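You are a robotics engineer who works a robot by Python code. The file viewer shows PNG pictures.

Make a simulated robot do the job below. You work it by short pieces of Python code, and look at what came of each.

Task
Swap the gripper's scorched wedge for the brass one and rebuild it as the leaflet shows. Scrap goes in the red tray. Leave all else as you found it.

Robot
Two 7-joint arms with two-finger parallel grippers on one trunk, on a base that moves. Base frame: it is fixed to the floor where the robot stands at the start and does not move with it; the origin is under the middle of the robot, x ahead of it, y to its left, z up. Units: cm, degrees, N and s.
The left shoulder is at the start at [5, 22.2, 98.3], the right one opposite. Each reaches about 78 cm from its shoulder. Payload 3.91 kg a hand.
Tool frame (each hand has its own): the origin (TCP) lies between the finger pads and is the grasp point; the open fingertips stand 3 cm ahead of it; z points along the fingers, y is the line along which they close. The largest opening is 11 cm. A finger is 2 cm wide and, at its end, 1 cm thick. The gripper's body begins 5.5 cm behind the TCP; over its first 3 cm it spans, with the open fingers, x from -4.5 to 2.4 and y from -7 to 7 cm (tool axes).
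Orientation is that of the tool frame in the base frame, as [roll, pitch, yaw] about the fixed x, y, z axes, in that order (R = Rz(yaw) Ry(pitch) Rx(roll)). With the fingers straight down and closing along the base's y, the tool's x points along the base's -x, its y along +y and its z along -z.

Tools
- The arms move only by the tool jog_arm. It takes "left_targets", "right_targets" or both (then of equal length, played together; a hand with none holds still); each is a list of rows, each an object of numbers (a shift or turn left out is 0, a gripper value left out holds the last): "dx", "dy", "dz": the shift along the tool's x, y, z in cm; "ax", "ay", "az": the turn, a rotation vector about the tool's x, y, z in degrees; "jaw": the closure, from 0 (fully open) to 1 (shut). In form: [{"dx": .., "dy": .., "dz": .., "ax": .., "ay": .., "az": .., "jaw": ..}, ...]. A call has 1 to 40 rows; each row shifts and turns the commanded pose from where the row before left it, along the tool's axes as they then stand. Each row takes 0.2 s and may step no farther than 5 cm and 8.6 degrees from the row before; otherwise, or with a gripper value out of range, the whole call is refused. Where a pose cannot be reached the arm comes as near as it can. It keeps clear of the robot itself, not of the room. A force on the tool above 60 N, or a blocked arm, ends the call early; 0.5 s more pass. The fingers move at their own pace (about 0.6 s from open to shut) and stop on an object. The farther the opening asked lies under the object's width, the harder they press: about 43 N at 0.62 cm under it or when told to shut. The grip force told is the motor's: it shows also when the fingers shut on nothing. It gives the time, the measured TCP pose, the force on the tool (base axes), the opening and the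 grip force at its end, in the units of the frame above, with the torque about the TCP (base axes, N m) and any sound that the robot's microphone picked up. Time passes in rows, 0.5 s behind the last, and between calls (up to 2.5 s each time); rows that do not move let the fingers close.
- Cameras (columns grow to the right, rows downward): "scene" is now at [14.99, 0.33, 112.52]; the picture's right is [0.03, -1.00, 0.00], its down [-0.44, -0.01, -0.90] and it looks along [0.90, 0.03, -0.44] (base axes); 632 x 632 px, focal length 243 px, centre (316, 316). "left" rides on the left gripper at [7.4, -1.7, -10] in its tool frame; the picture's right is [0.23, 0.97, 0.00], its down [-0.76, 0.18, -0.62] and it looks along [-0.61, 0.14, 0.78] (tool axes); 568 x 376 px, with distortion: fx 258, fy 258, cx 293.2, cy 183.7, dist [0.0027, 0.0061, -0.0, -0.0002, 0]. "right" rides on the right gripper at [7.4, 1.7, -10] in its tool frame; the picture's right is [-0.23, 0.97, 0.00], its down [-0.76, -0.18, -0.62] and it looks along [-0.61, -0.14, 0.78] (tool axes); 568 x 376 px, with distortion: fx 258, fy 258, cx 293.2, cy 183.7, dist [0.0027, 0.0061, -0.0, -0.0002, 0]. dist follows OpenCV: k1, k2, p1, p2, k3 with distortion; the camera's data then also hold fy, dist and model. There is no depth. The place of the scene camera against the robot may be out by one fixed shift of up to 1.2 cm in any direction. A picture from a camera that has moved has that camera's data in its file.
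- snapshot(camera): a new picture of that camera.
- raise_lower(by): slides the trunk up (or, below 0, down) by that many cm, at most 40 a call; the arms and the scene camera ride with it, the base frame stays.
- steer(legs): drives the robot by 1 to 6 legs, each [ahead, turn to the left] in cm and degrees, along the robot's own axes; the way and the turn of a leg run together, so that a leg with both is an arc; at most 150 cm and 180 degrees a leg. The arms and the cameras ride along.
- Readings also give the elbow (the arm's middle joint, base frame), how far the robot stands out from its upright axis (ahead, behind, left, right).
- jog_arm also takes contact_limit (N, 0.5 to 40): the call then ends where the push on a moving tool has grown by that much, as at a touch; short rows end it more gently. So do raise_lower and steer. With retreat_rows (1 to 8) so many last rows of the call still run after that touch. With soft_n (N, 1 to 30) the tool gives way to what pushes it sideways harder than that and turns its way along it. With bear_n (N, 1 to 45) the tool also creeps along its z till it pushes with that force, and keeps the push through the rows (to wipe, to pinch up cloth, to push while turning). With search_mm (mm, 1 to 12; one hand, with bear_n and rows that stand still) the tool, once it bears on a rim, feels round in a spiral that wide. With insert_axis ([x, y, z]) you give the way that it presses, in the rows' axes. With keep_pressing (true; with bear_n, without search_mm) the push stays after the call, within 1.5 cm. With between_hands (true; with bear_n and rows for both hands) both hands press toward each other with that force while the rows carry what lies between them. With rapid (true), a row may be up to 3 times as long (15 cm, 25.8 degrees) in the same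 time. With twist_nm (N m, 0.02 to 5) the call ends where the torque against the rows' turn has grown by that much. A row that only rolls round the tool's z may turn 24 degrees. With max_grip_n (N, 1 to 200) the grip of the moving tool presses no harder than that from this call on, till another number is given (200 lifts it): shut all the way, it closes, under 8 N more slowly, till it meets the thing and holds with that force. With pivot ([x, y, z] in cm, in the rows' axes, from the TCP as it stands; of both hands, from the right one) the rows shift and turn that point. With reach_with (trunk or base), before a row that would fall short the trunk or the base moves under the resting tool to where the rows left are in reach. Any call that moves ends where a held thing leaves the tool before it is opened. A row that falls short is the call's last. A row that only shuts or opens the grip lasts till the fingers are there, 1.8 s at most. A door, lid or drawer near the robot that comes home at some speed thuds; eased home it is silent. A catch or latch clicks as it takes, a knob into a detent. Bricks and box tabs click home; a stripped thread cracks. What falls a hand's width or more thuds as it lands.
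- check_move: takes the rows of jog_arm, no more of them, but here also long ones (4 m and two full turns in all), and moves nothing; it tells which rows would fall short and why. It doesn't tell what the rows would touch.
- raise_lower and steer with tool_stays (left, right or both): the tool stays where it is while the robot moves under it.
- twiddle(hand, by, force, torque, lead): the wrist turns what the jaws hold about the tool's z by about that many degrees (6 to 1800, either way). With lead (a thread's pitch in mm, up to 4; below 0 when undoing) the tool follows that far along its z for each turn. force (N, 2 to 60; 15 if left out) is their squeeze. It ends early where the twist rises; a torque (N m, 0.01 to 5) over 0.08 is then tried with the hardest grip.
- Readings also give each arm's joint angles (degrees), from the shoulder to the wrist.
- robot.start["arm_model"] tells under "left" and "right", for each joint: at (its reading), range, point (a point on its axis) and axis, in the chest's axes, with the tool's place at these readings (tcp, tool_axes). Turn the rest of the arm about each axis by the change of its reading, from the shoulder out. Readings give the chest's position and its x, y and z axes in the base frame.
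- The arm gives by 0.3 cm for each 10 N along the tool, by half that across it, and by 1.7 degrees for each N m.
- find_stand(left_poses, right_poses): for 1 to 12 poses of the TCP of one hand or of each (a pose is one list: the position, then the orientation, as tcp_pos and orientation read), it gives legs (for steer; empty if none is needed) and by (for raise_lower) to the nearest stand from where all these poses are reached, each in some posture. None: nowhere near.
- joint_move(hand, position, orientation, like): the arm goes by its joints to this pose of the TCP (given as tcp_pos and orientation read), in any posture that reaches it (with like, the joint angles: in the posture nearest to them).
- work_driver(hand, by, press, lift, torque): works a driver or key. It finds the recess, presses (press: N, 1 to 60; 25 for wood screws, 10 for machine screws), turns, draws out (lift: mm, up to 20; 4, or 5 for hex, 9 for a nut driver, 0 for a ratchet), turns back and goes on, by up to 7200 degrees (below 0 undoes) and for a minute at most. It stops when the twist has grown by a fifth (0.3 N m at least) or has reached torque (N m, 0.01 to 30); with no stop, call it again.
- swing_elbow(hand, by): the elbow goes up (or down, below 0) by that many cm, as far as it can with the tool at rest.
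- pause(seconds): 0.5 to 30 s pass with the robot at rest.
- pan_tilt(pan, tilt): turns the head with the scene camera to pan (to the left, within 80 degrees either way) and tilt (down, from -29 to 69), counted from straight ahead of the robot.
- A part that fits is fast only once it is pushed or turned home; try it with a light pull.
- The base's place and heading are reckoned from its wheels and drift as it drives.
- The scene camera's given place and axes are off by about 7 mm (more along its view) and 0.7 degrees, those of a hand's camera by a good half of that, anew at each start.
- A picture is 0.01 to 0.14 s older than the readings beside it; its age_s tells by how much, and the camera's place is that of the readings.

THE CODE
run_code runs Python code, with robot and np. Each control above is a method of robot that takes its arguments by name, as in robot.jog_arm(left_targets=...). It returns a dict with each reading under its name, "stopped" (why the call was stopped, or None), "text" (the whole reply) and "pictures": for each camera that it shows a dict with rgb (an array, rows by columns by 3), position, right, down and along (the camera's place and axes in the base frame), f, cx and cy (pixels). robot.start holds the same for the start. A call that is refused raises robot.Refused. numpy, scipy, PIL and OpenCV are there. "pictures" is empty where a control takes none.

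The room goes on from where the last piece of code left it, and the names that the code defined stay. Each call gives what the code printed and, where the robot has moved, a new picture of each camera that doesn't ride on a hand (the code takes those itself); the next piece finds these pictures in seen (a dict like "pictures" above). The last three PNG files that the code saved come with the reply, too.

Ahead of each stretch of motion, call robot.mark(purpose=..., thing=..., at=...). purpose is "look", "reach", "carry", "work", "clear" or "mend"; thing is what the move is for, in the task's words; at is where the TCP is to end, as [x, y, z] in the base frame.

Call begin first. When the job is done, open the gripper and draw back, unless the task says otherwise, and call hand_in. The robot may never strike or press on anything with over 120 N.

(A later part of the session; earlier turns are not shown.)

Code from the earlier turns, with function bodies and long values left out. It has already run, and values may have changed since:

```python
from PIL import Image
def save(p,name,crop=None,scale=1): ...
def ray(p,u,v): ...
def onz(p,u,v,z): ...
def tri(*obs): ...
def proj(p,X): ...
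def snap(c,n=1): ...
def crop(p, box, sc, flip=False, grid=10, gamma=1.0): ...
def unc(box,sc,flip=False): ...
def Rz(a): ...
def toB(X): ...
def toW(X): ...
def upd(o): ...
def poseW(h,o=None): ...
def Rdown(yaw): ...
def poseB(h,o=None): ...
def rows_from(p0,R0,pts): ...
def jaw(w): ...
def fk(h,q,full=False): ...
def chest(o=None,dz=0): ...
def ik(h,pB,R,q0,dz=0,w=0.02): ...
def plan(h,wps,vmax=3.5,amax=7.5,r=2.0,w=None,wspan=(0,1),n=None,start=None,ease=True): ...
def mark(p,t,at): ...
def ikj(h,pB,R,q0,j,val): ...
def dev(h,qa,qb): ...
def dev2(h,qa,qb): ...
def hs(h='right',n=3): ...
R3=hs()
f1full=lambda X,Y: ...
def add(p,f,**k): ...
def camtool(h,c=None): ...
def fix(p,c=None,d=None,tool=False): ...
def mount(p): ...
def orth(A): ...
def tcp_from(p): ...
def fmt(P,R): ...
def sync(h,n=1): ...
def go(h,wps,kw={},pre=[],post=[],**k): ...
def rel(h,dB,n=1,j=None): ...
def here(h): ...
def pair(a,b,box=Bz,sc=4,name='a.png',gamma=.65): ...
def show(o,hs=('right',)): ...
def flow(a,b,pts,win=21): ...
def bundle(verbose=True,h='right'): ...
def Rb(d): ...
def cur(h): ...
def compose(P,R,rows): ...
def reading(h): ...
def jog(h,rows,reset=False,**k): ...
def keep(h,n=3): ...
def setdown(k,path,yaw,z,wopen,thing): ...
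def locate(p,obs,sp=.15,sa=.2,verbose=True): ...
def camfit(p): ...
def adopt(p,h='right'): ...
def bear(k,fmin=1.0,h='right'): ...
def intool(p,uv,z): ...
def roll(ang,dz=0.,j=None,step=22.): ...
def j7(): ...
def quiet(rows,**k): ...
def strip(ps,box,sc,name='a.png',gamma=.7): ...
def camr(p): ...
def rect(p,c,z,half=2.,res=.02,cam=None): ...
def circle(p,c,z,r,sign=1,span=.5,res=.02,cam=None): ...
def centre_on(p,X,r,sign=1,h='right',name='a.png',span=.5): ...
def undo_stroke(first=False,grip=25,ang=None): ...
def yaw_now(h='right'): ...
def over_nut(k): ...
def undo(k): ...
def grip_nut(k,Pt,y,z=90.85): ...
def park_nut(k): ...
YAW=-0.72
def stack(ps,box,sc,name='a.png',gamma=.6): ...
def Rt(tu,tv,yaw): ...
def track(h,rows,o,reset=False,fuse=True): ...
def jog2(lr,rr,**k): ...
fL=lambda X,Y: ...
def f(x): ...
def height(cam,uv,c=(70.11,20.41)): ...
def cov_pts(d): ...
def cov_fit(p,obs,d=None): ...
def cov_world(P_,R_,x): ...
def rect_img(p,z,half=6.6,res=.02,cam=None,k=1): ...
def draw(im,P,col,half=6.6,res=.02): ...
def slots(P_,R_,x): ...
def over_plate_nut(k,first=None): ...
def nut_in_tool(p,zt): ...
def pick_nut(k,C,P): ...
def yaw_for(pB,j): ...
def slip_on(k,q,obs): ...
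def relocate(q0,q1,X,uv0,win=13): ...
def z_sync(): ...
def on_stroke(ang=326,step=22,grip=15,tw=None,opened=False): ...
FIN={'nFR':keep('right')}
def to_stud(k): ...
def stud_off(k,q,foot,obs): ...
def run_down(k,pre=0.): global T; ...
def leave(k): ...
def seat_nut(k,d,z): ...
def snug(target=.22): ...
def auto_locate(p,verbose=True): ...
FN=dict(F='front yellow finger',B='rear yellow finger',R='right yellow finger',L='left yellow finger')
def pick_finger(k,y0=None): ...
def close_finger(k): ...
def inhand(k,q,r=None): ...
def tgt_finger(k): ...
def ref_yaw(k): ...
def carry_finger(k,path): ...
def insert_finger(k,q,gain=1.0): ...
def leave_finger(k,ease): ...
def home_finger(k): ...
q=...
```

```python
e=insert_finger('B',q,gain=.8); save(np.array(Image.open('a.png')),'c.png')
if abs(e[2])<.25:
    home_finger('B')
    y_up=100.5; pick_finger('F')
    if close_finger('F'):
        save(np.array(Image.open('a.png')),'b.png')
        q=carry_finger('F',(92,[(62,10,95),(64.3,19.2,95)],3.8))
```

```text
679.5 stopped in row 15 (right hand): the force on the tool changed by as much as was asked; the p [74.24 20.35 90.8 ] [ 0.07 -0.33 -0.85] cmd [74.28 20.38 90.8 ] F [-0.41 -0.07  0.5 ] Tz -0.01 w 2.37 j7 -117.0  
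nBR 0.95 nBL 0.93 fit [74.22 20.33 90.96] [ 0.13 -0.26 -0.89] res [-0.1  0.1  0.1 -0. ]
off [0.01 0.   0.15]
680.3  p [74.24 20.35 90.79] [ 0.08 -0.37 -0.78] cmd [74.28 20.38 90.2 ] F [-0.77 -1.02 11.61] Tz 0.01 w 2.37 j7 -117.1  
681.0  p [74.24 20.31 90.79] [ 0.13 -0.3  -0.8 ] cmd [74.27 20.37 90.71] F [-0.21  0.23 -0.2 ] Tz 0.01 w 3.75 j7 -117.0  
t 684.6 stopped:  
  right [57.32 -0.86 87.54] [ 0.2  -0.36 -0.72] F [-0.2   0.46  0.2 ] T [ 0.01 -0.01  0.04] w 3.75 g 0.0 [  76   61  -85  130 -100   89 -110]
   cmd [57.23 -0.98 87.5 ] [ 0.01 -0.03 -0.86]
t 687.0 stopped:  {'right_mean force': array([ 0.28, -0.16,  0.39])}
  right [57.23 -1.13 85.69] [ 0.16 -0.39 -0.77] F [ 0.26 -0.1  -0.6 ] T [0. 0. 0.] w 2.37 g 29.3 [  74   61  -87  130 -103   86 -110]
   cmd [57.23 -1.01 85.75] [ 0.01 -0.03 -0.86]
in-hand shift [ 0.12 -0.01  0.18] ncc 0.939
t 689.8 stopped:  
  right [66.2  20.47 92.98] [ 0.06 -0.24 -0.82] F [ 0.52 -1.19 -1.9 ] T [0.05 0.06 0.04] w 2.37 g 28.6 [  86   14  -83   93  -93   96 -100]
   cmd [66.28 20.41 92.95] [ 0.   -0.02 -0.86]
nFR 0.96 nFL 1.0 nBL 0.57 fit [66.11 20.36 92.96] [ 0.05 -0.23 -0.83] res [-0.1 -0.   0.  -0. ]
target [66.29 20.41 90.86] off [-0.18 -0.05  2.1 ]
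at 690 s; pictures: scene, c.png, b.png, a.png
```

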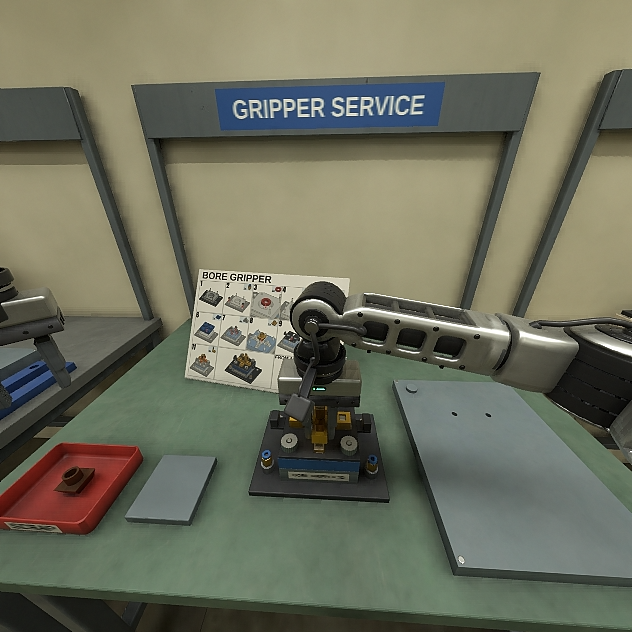

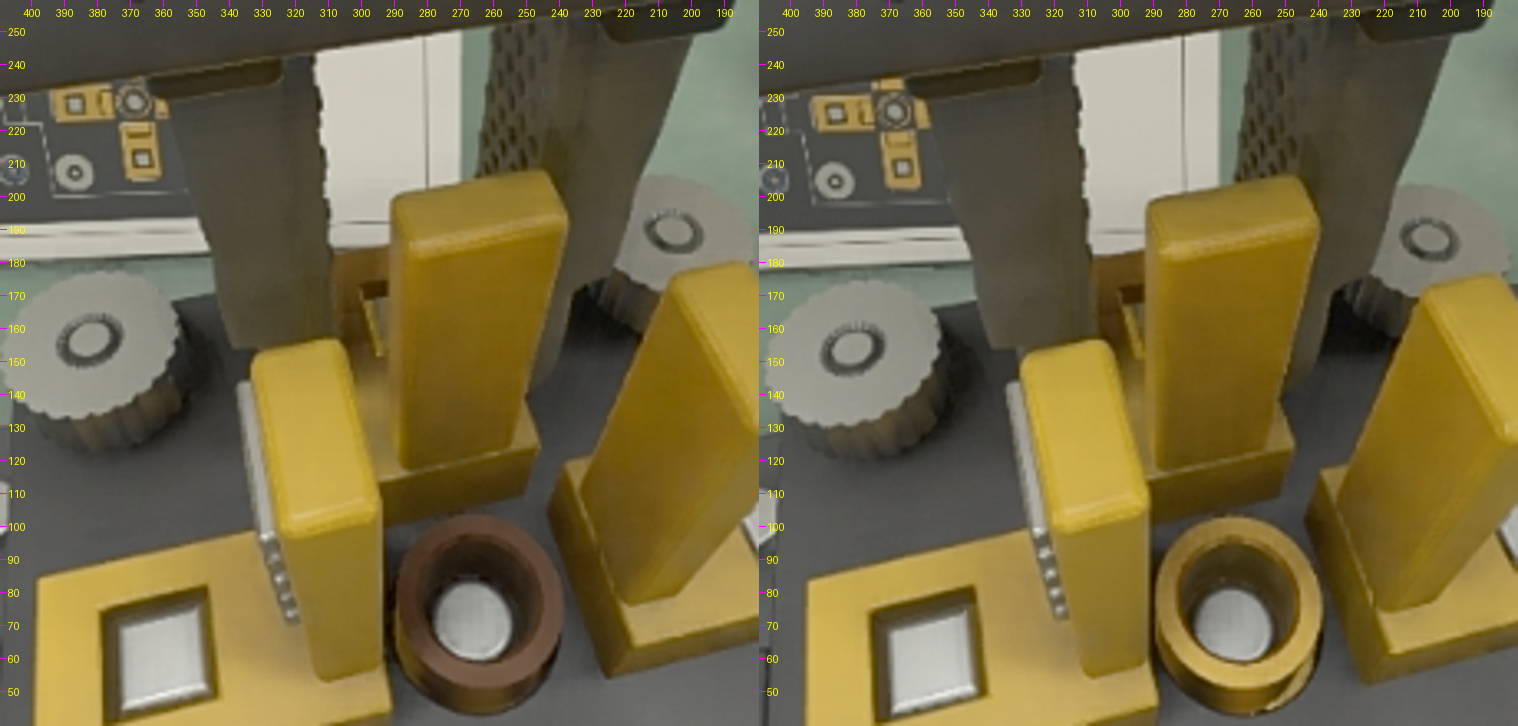

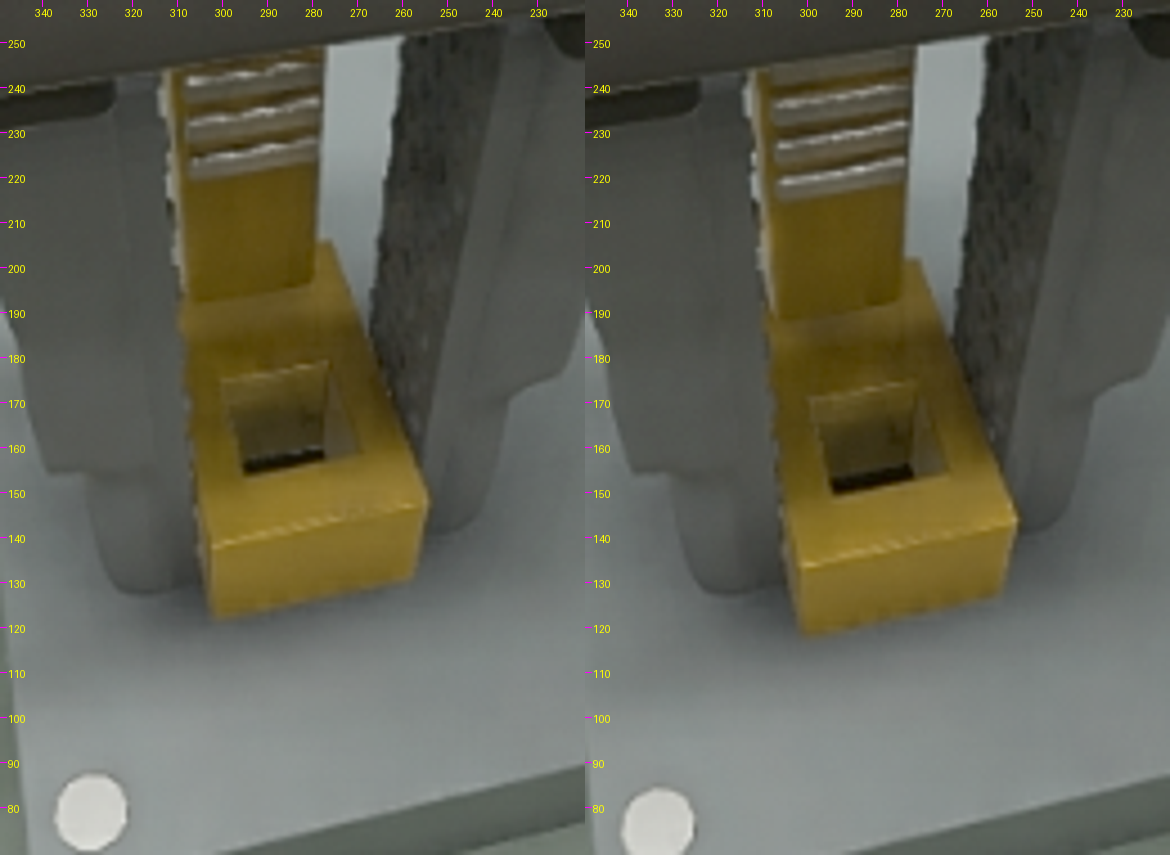

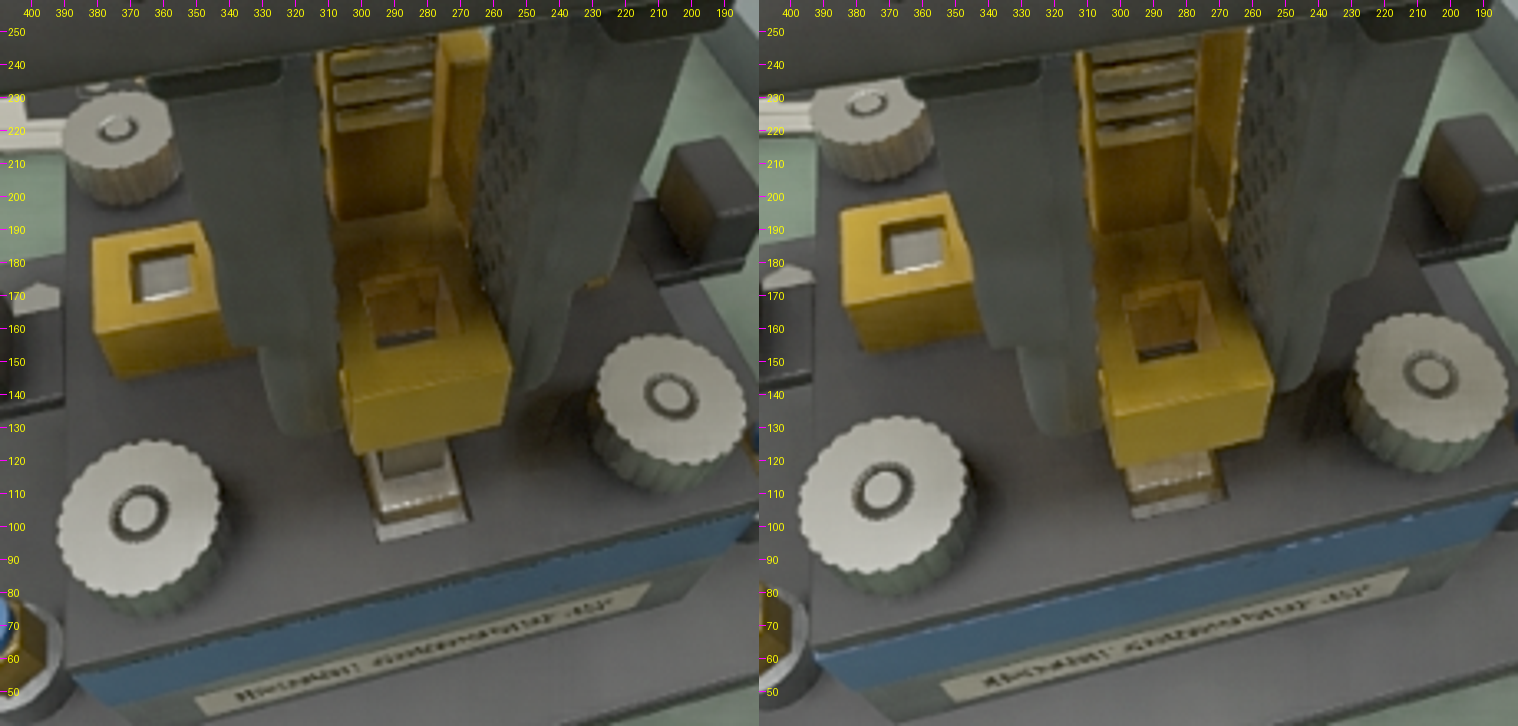

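```python
e=insert_finger('F',q,gain=.85)
if abs(e[2])<.25:
    home_finger('F')
    mark('clear',FN['F'],(65.85,20.65,97.6))
    go('right',[((66.25,20.42,95),YAW),((65.9,20.6,97.6),YAW)],w=4.2,r=1)
    Z1=keep('right'); pair(R3,Z1,(190,40,420,240),3.3,'b.png')
```

```text
693.5 stopped in row 16 (right hand): the force on the tool changed by as much as was asked; the p [66.47 20.35 90.86] [ 0.18 -0.29 -1.14] cmd [66.44 20.44 90.86] F [-0.86  2.67  6.62] Tz 0.0 w 2.37 j7 -100.5  
nFR 0.8 nFL 0.98 fit [66.47 20.38 90.83] [ 0.18 -0.28 -1.22] res [ 0.  -0.1  0.   0.1]
off [ 0.17 -0.04 -0.03]
694.4  p [66.51 20.43 90.82] [ 0.33 -0.42 -1.26] cmd [66.44 20.44 90.26] F [-0.53  1.75  9.91] Tz 0.01 w 2.37 j7 -100.6  
695.1  p [66.61 20.4  90.68] [ 0.27 -0.39 -1.23] cmd [66.46 20.43 90.75] F [ 0.36 -0.06  0.3 ] Tz 0.0 w 3.78 j7 -100.8  
t 696.5 stopped:  
  right [65.75 20.55 97.5 ] [ 0.28 -0.15 -0.88] F [-0.43  0.47  0.4 ] T [ 0.01  0.   -0.01] w 4.18 g 0.1 [  91   13  -80   92  -89  100 -100]
   cmd [65.88 20.6  97.58] [ 0.02 -0.01 -0.73]
at 696 s; pictures: scene, a.png, b.png
```

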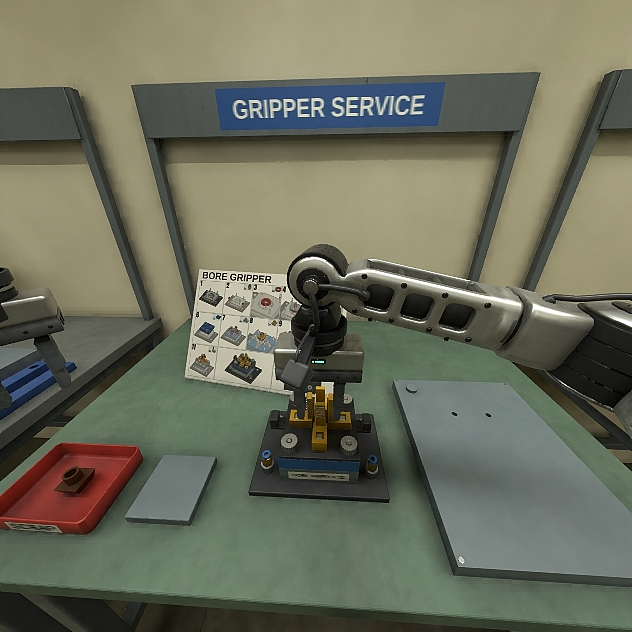

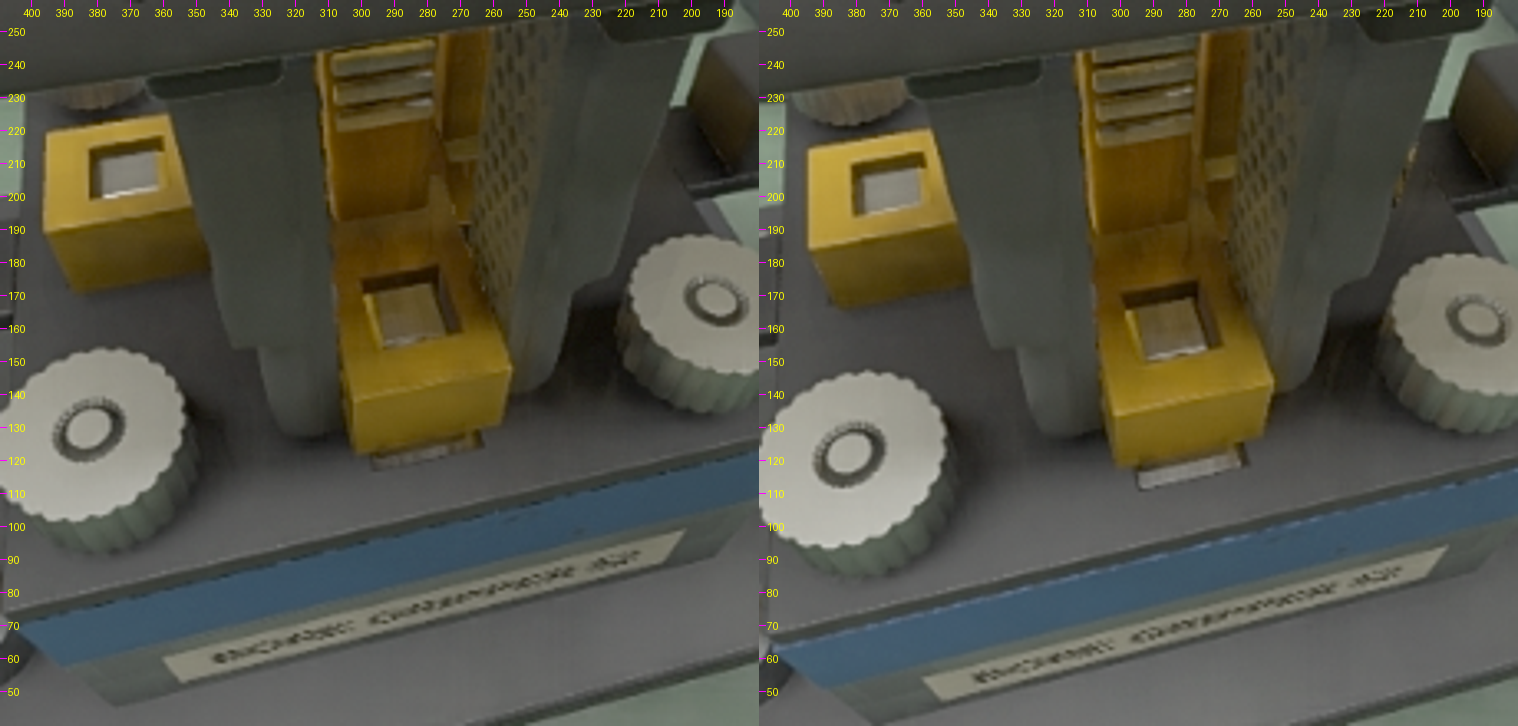

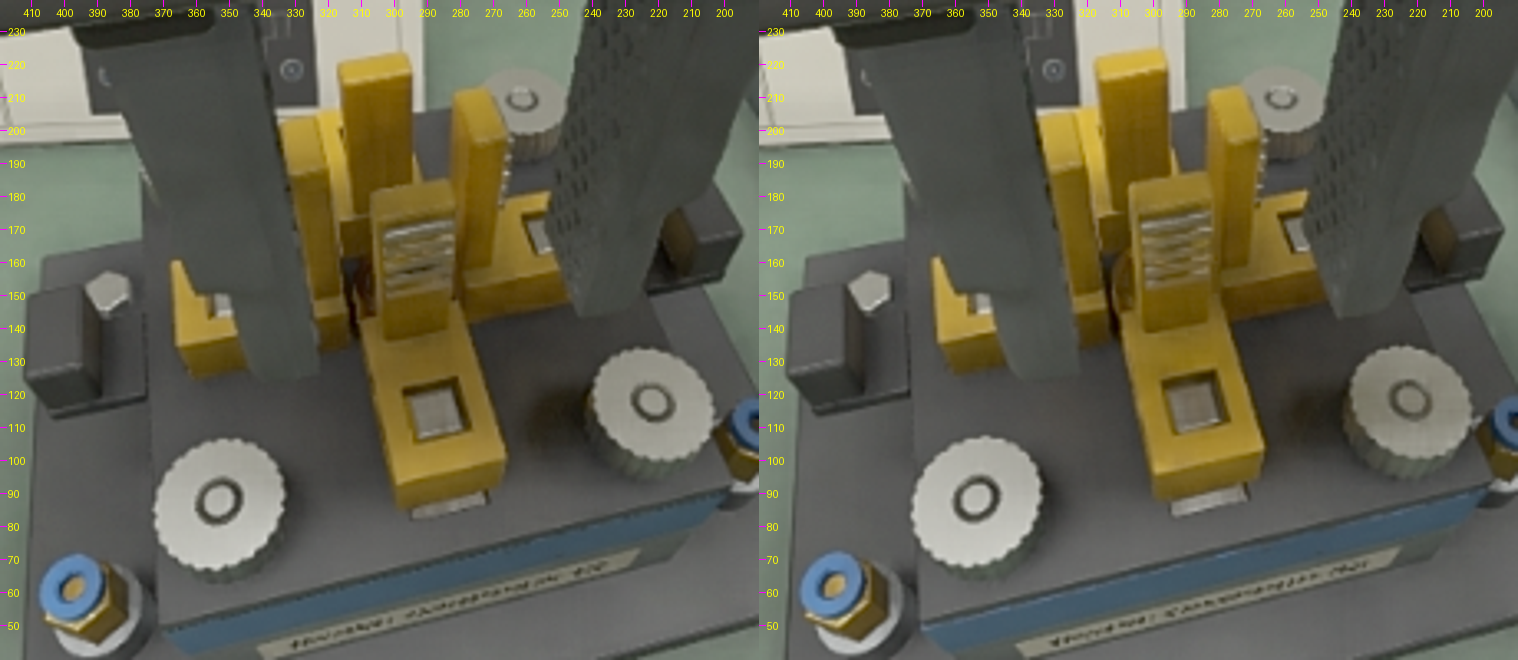

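```python
import inspect
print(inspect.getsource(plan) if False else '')
print(cur('right'), cur('left'))
rr=plan('right',[((65.5,20.5,101),YAW),((60,2,106),YAW)],start=cur('right'),w=11,wspan=(.3,1),r=2)
print(len(rr))
for r_ in rr: print({k:round(v,2) for k,v in r_.items()})
c=robot.check_move(right_targets=rr)
print(c['text'])
```

```text
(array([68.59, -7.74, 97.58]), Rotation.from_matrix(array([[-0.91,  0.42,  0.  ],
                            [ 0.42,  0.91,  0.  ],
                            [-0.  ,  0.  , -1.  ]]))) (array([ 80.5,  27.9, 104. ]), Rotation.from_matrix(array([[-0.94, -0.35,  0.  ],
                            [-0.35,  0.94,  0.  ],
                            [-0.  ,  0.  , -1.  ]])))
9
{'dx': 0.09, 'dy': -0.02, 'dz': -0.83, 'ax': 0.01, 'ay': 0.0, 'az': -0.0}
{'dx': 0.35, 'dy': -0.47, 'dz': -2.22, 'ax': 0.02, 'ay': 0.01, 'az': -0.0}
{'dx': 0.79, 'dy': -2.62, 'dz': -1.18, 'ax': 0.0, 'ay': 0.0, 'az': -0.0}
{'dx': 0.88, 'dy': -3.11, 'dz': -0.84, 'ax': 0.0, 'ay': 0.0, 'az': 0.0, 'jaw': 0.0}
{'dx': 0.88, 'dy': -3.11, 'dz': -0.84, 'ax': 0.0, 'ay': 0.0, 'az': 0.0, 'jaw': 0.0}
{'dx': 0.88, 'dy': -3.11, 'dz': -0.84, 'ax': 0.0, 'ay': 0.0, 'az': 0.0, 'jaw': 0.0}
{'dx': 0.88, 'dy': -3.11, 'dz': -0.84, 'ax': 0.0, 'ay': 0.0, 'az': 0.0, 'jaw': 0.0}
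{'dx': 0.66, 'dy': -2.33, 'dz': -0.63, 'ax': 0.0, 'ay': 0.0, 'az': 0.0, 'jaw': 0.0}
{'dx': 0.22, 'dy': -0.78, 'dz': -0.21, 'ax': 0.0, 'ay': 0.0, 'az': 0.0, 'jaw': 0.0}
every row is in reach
at 696 s; pictures: scene
```

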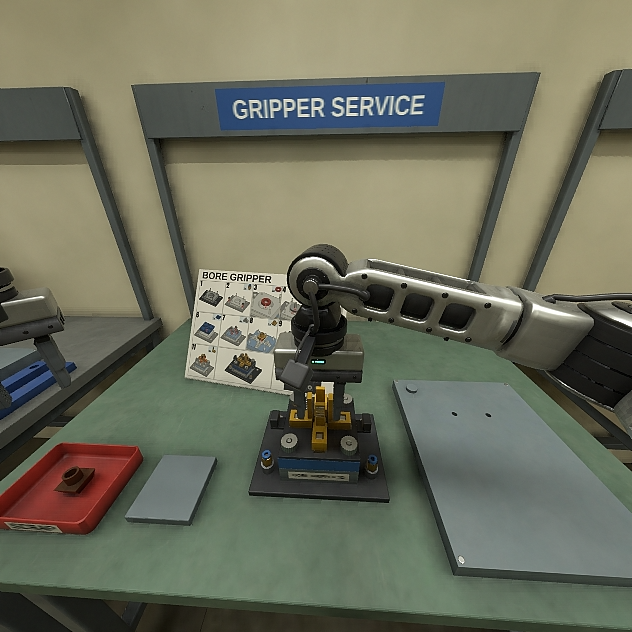

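```python
mark('clear','gripper',(60,2,106))
lr=[dict(jaw=0.0)]
res=jog2(lr,rr)
try:
    print(res['text'])
except Exception as e: print(res)
s=snap('scene',3)
save(s,'a.png',(240,350,420,510),6)
save(s,'b.png',(0,410,240,550),5)
save(s,'c.png',(175,260,335,400),7)
```

```text
t 698.7 stopped:  
  left [ 62.43  58.   104.1 ] [-0.02 -0.08 44.45] F [-0.44  1.01  0.2 ] T [ 0.01  0.04 -0.01] w 10.98 g 0.1 [ 127   74 -110  105  -76  103 -106]
  right [ 60.07   2.13 105.98] [ 0.45 -0.04 -0.92] F [ 0.3  -0.19  0.5 ] T [-0.01  0.01  0.02] w 11.01 g 0.0 [ 107   50  -80  117  -69  104 -108]
   cmd [ 62.4   58.02 104.02] [ 0.   -0.02 44.32]
   cmd [ 60.     2.01 105.99] [ 0.04 -0.   -0.73]
t: 698.7
left_tcp_pos: [80.51, 28.01, 104.13]
left_orientation: [180.0, 0.1, -159.5]
left_contact_force: [0.0, 1.1, 0.2]
left_wrist_torque: [0.02, 0.03, -0.01]
left_grip_width: 10.98
left_grasp_force: 0.1
left_joint angles: [127.4, 74.2, -109.6, 104.7, -76.3, 103.4, -105.5]
left_elbow: [62.72, 49.5, 115.8]
right_tcp_pos: [55.7, -22.33, 105.85]
right_orientation: [179.7, 0.0, 155.4]
right_contact_force: [0.2, -0.3, 0.5]
right_wrist_torque: [-0.01, 0.01, 0.02]
right_grip_width: 11.01
right_grasp_force: 0.0
right_joint angles: [106.9, 49.7, -80.2, 116.8, -69.4, 104.5, -108.1]
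right_elbow: [35.42, -41.55, 116.68]
left joints allow a turn about the tool's z of: [60.0, -280.0]
right joints allow a turn about the tool's z of: [290.0, -60.0]
trunk travel left (down, up): [-34.6, 13.6]
robot x, y, heading: [30.02, 8.41, -23.9]
stands out: [44.0, 29.3, 56.7, 49.9]
chest position: [30.22, 8.44, 110.46]
chest axes: [[0.9167, -0.3996, 0.0], [0.3996, 0.9167, 0.0], [0.0, 0.0, 1.0]]
head pan, tilt: [1.7, 26.3]
at 699 s; pictures: scene, a.png, b.png, c.png
```

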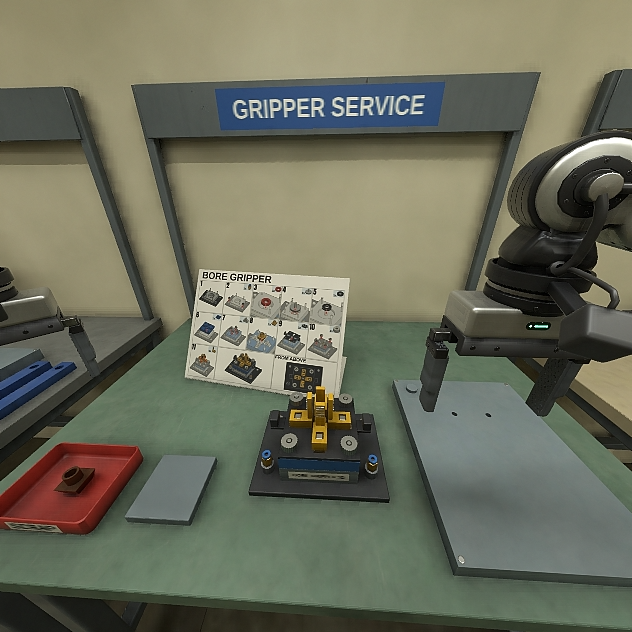

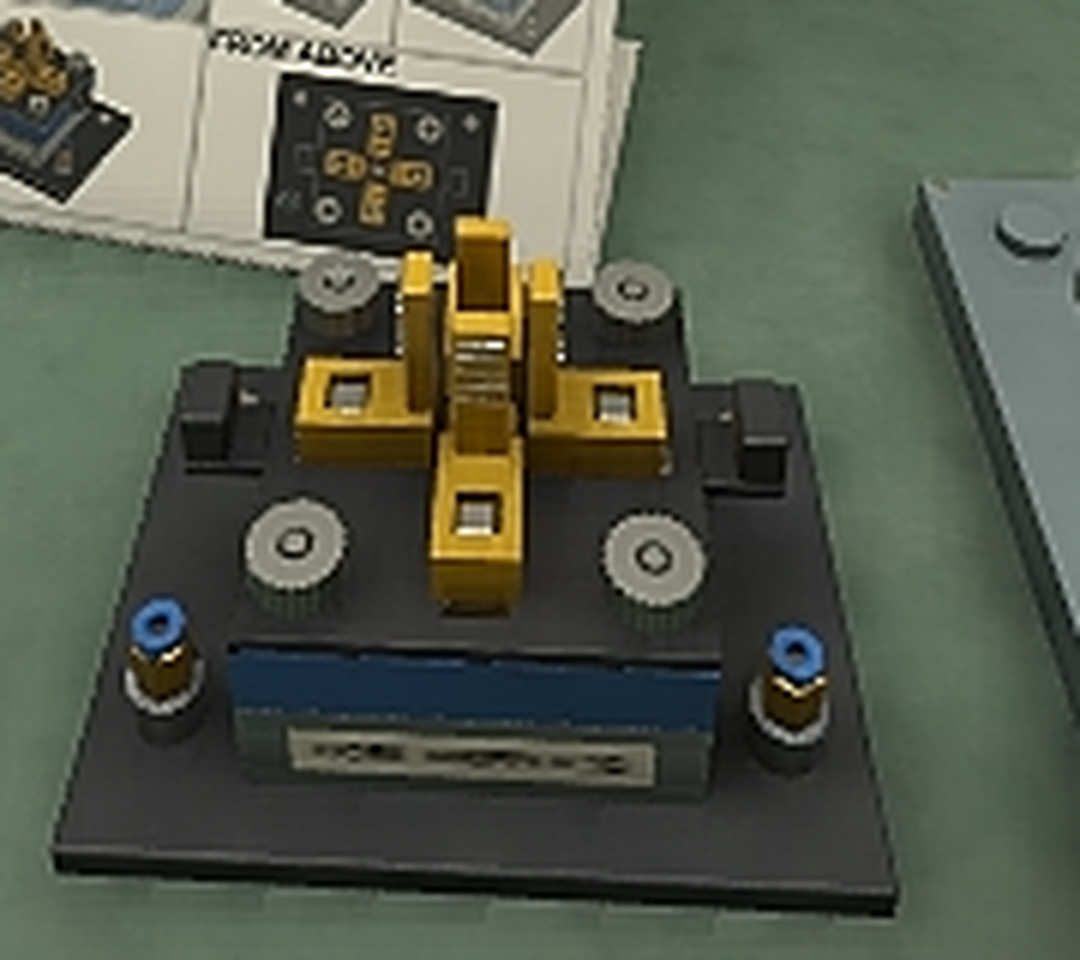

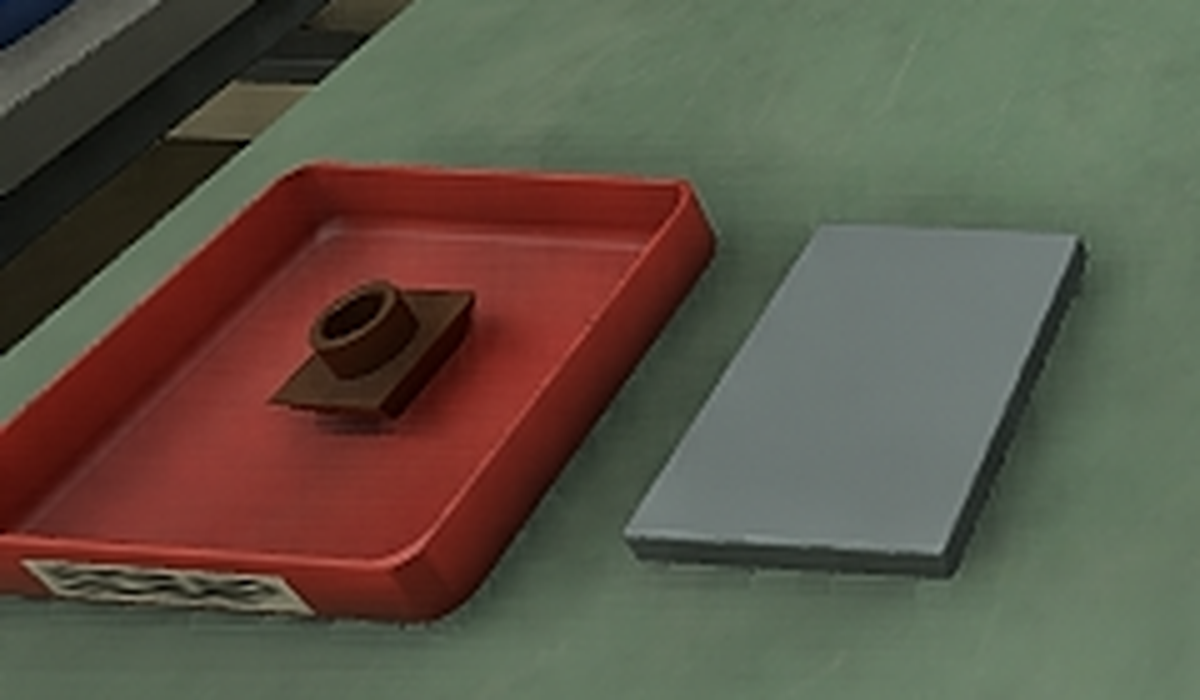

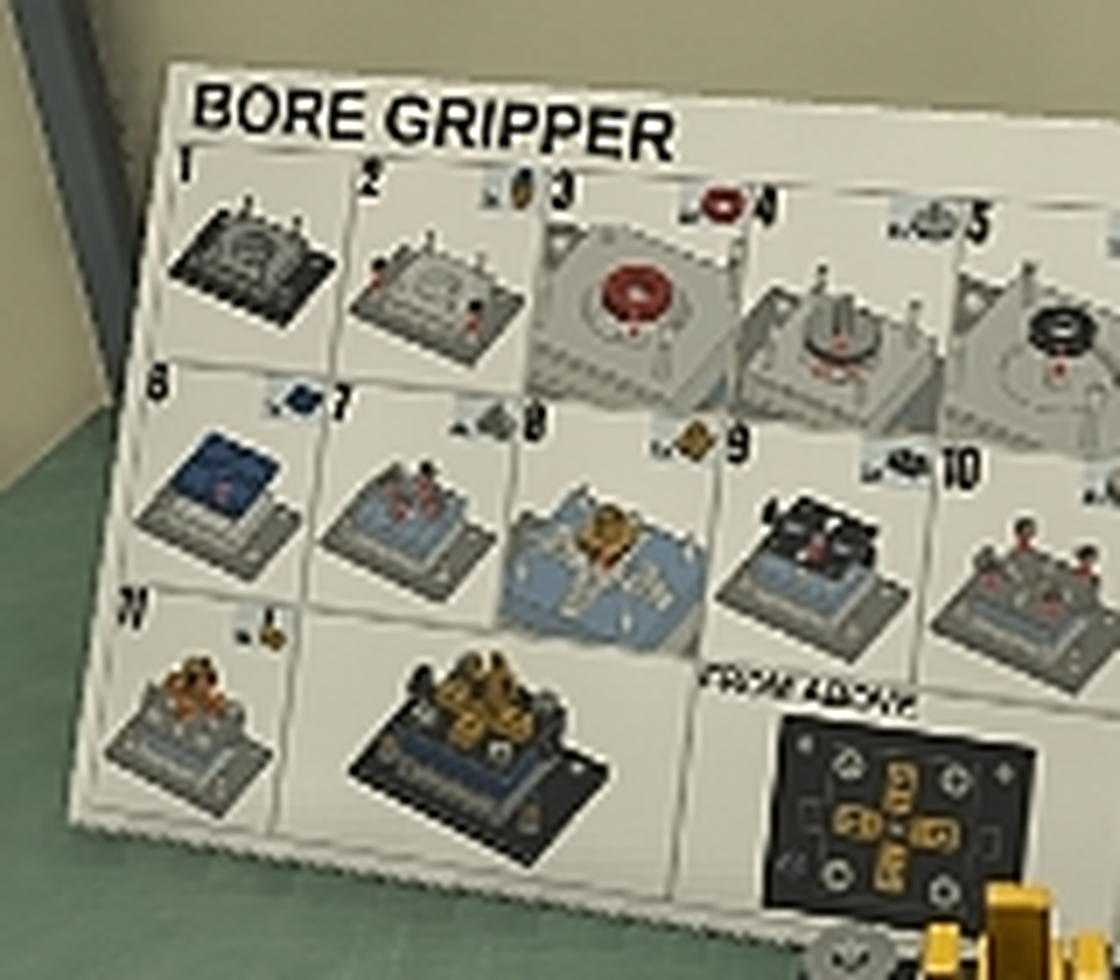

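Request:
hand_in()

```text
Handed in.
```

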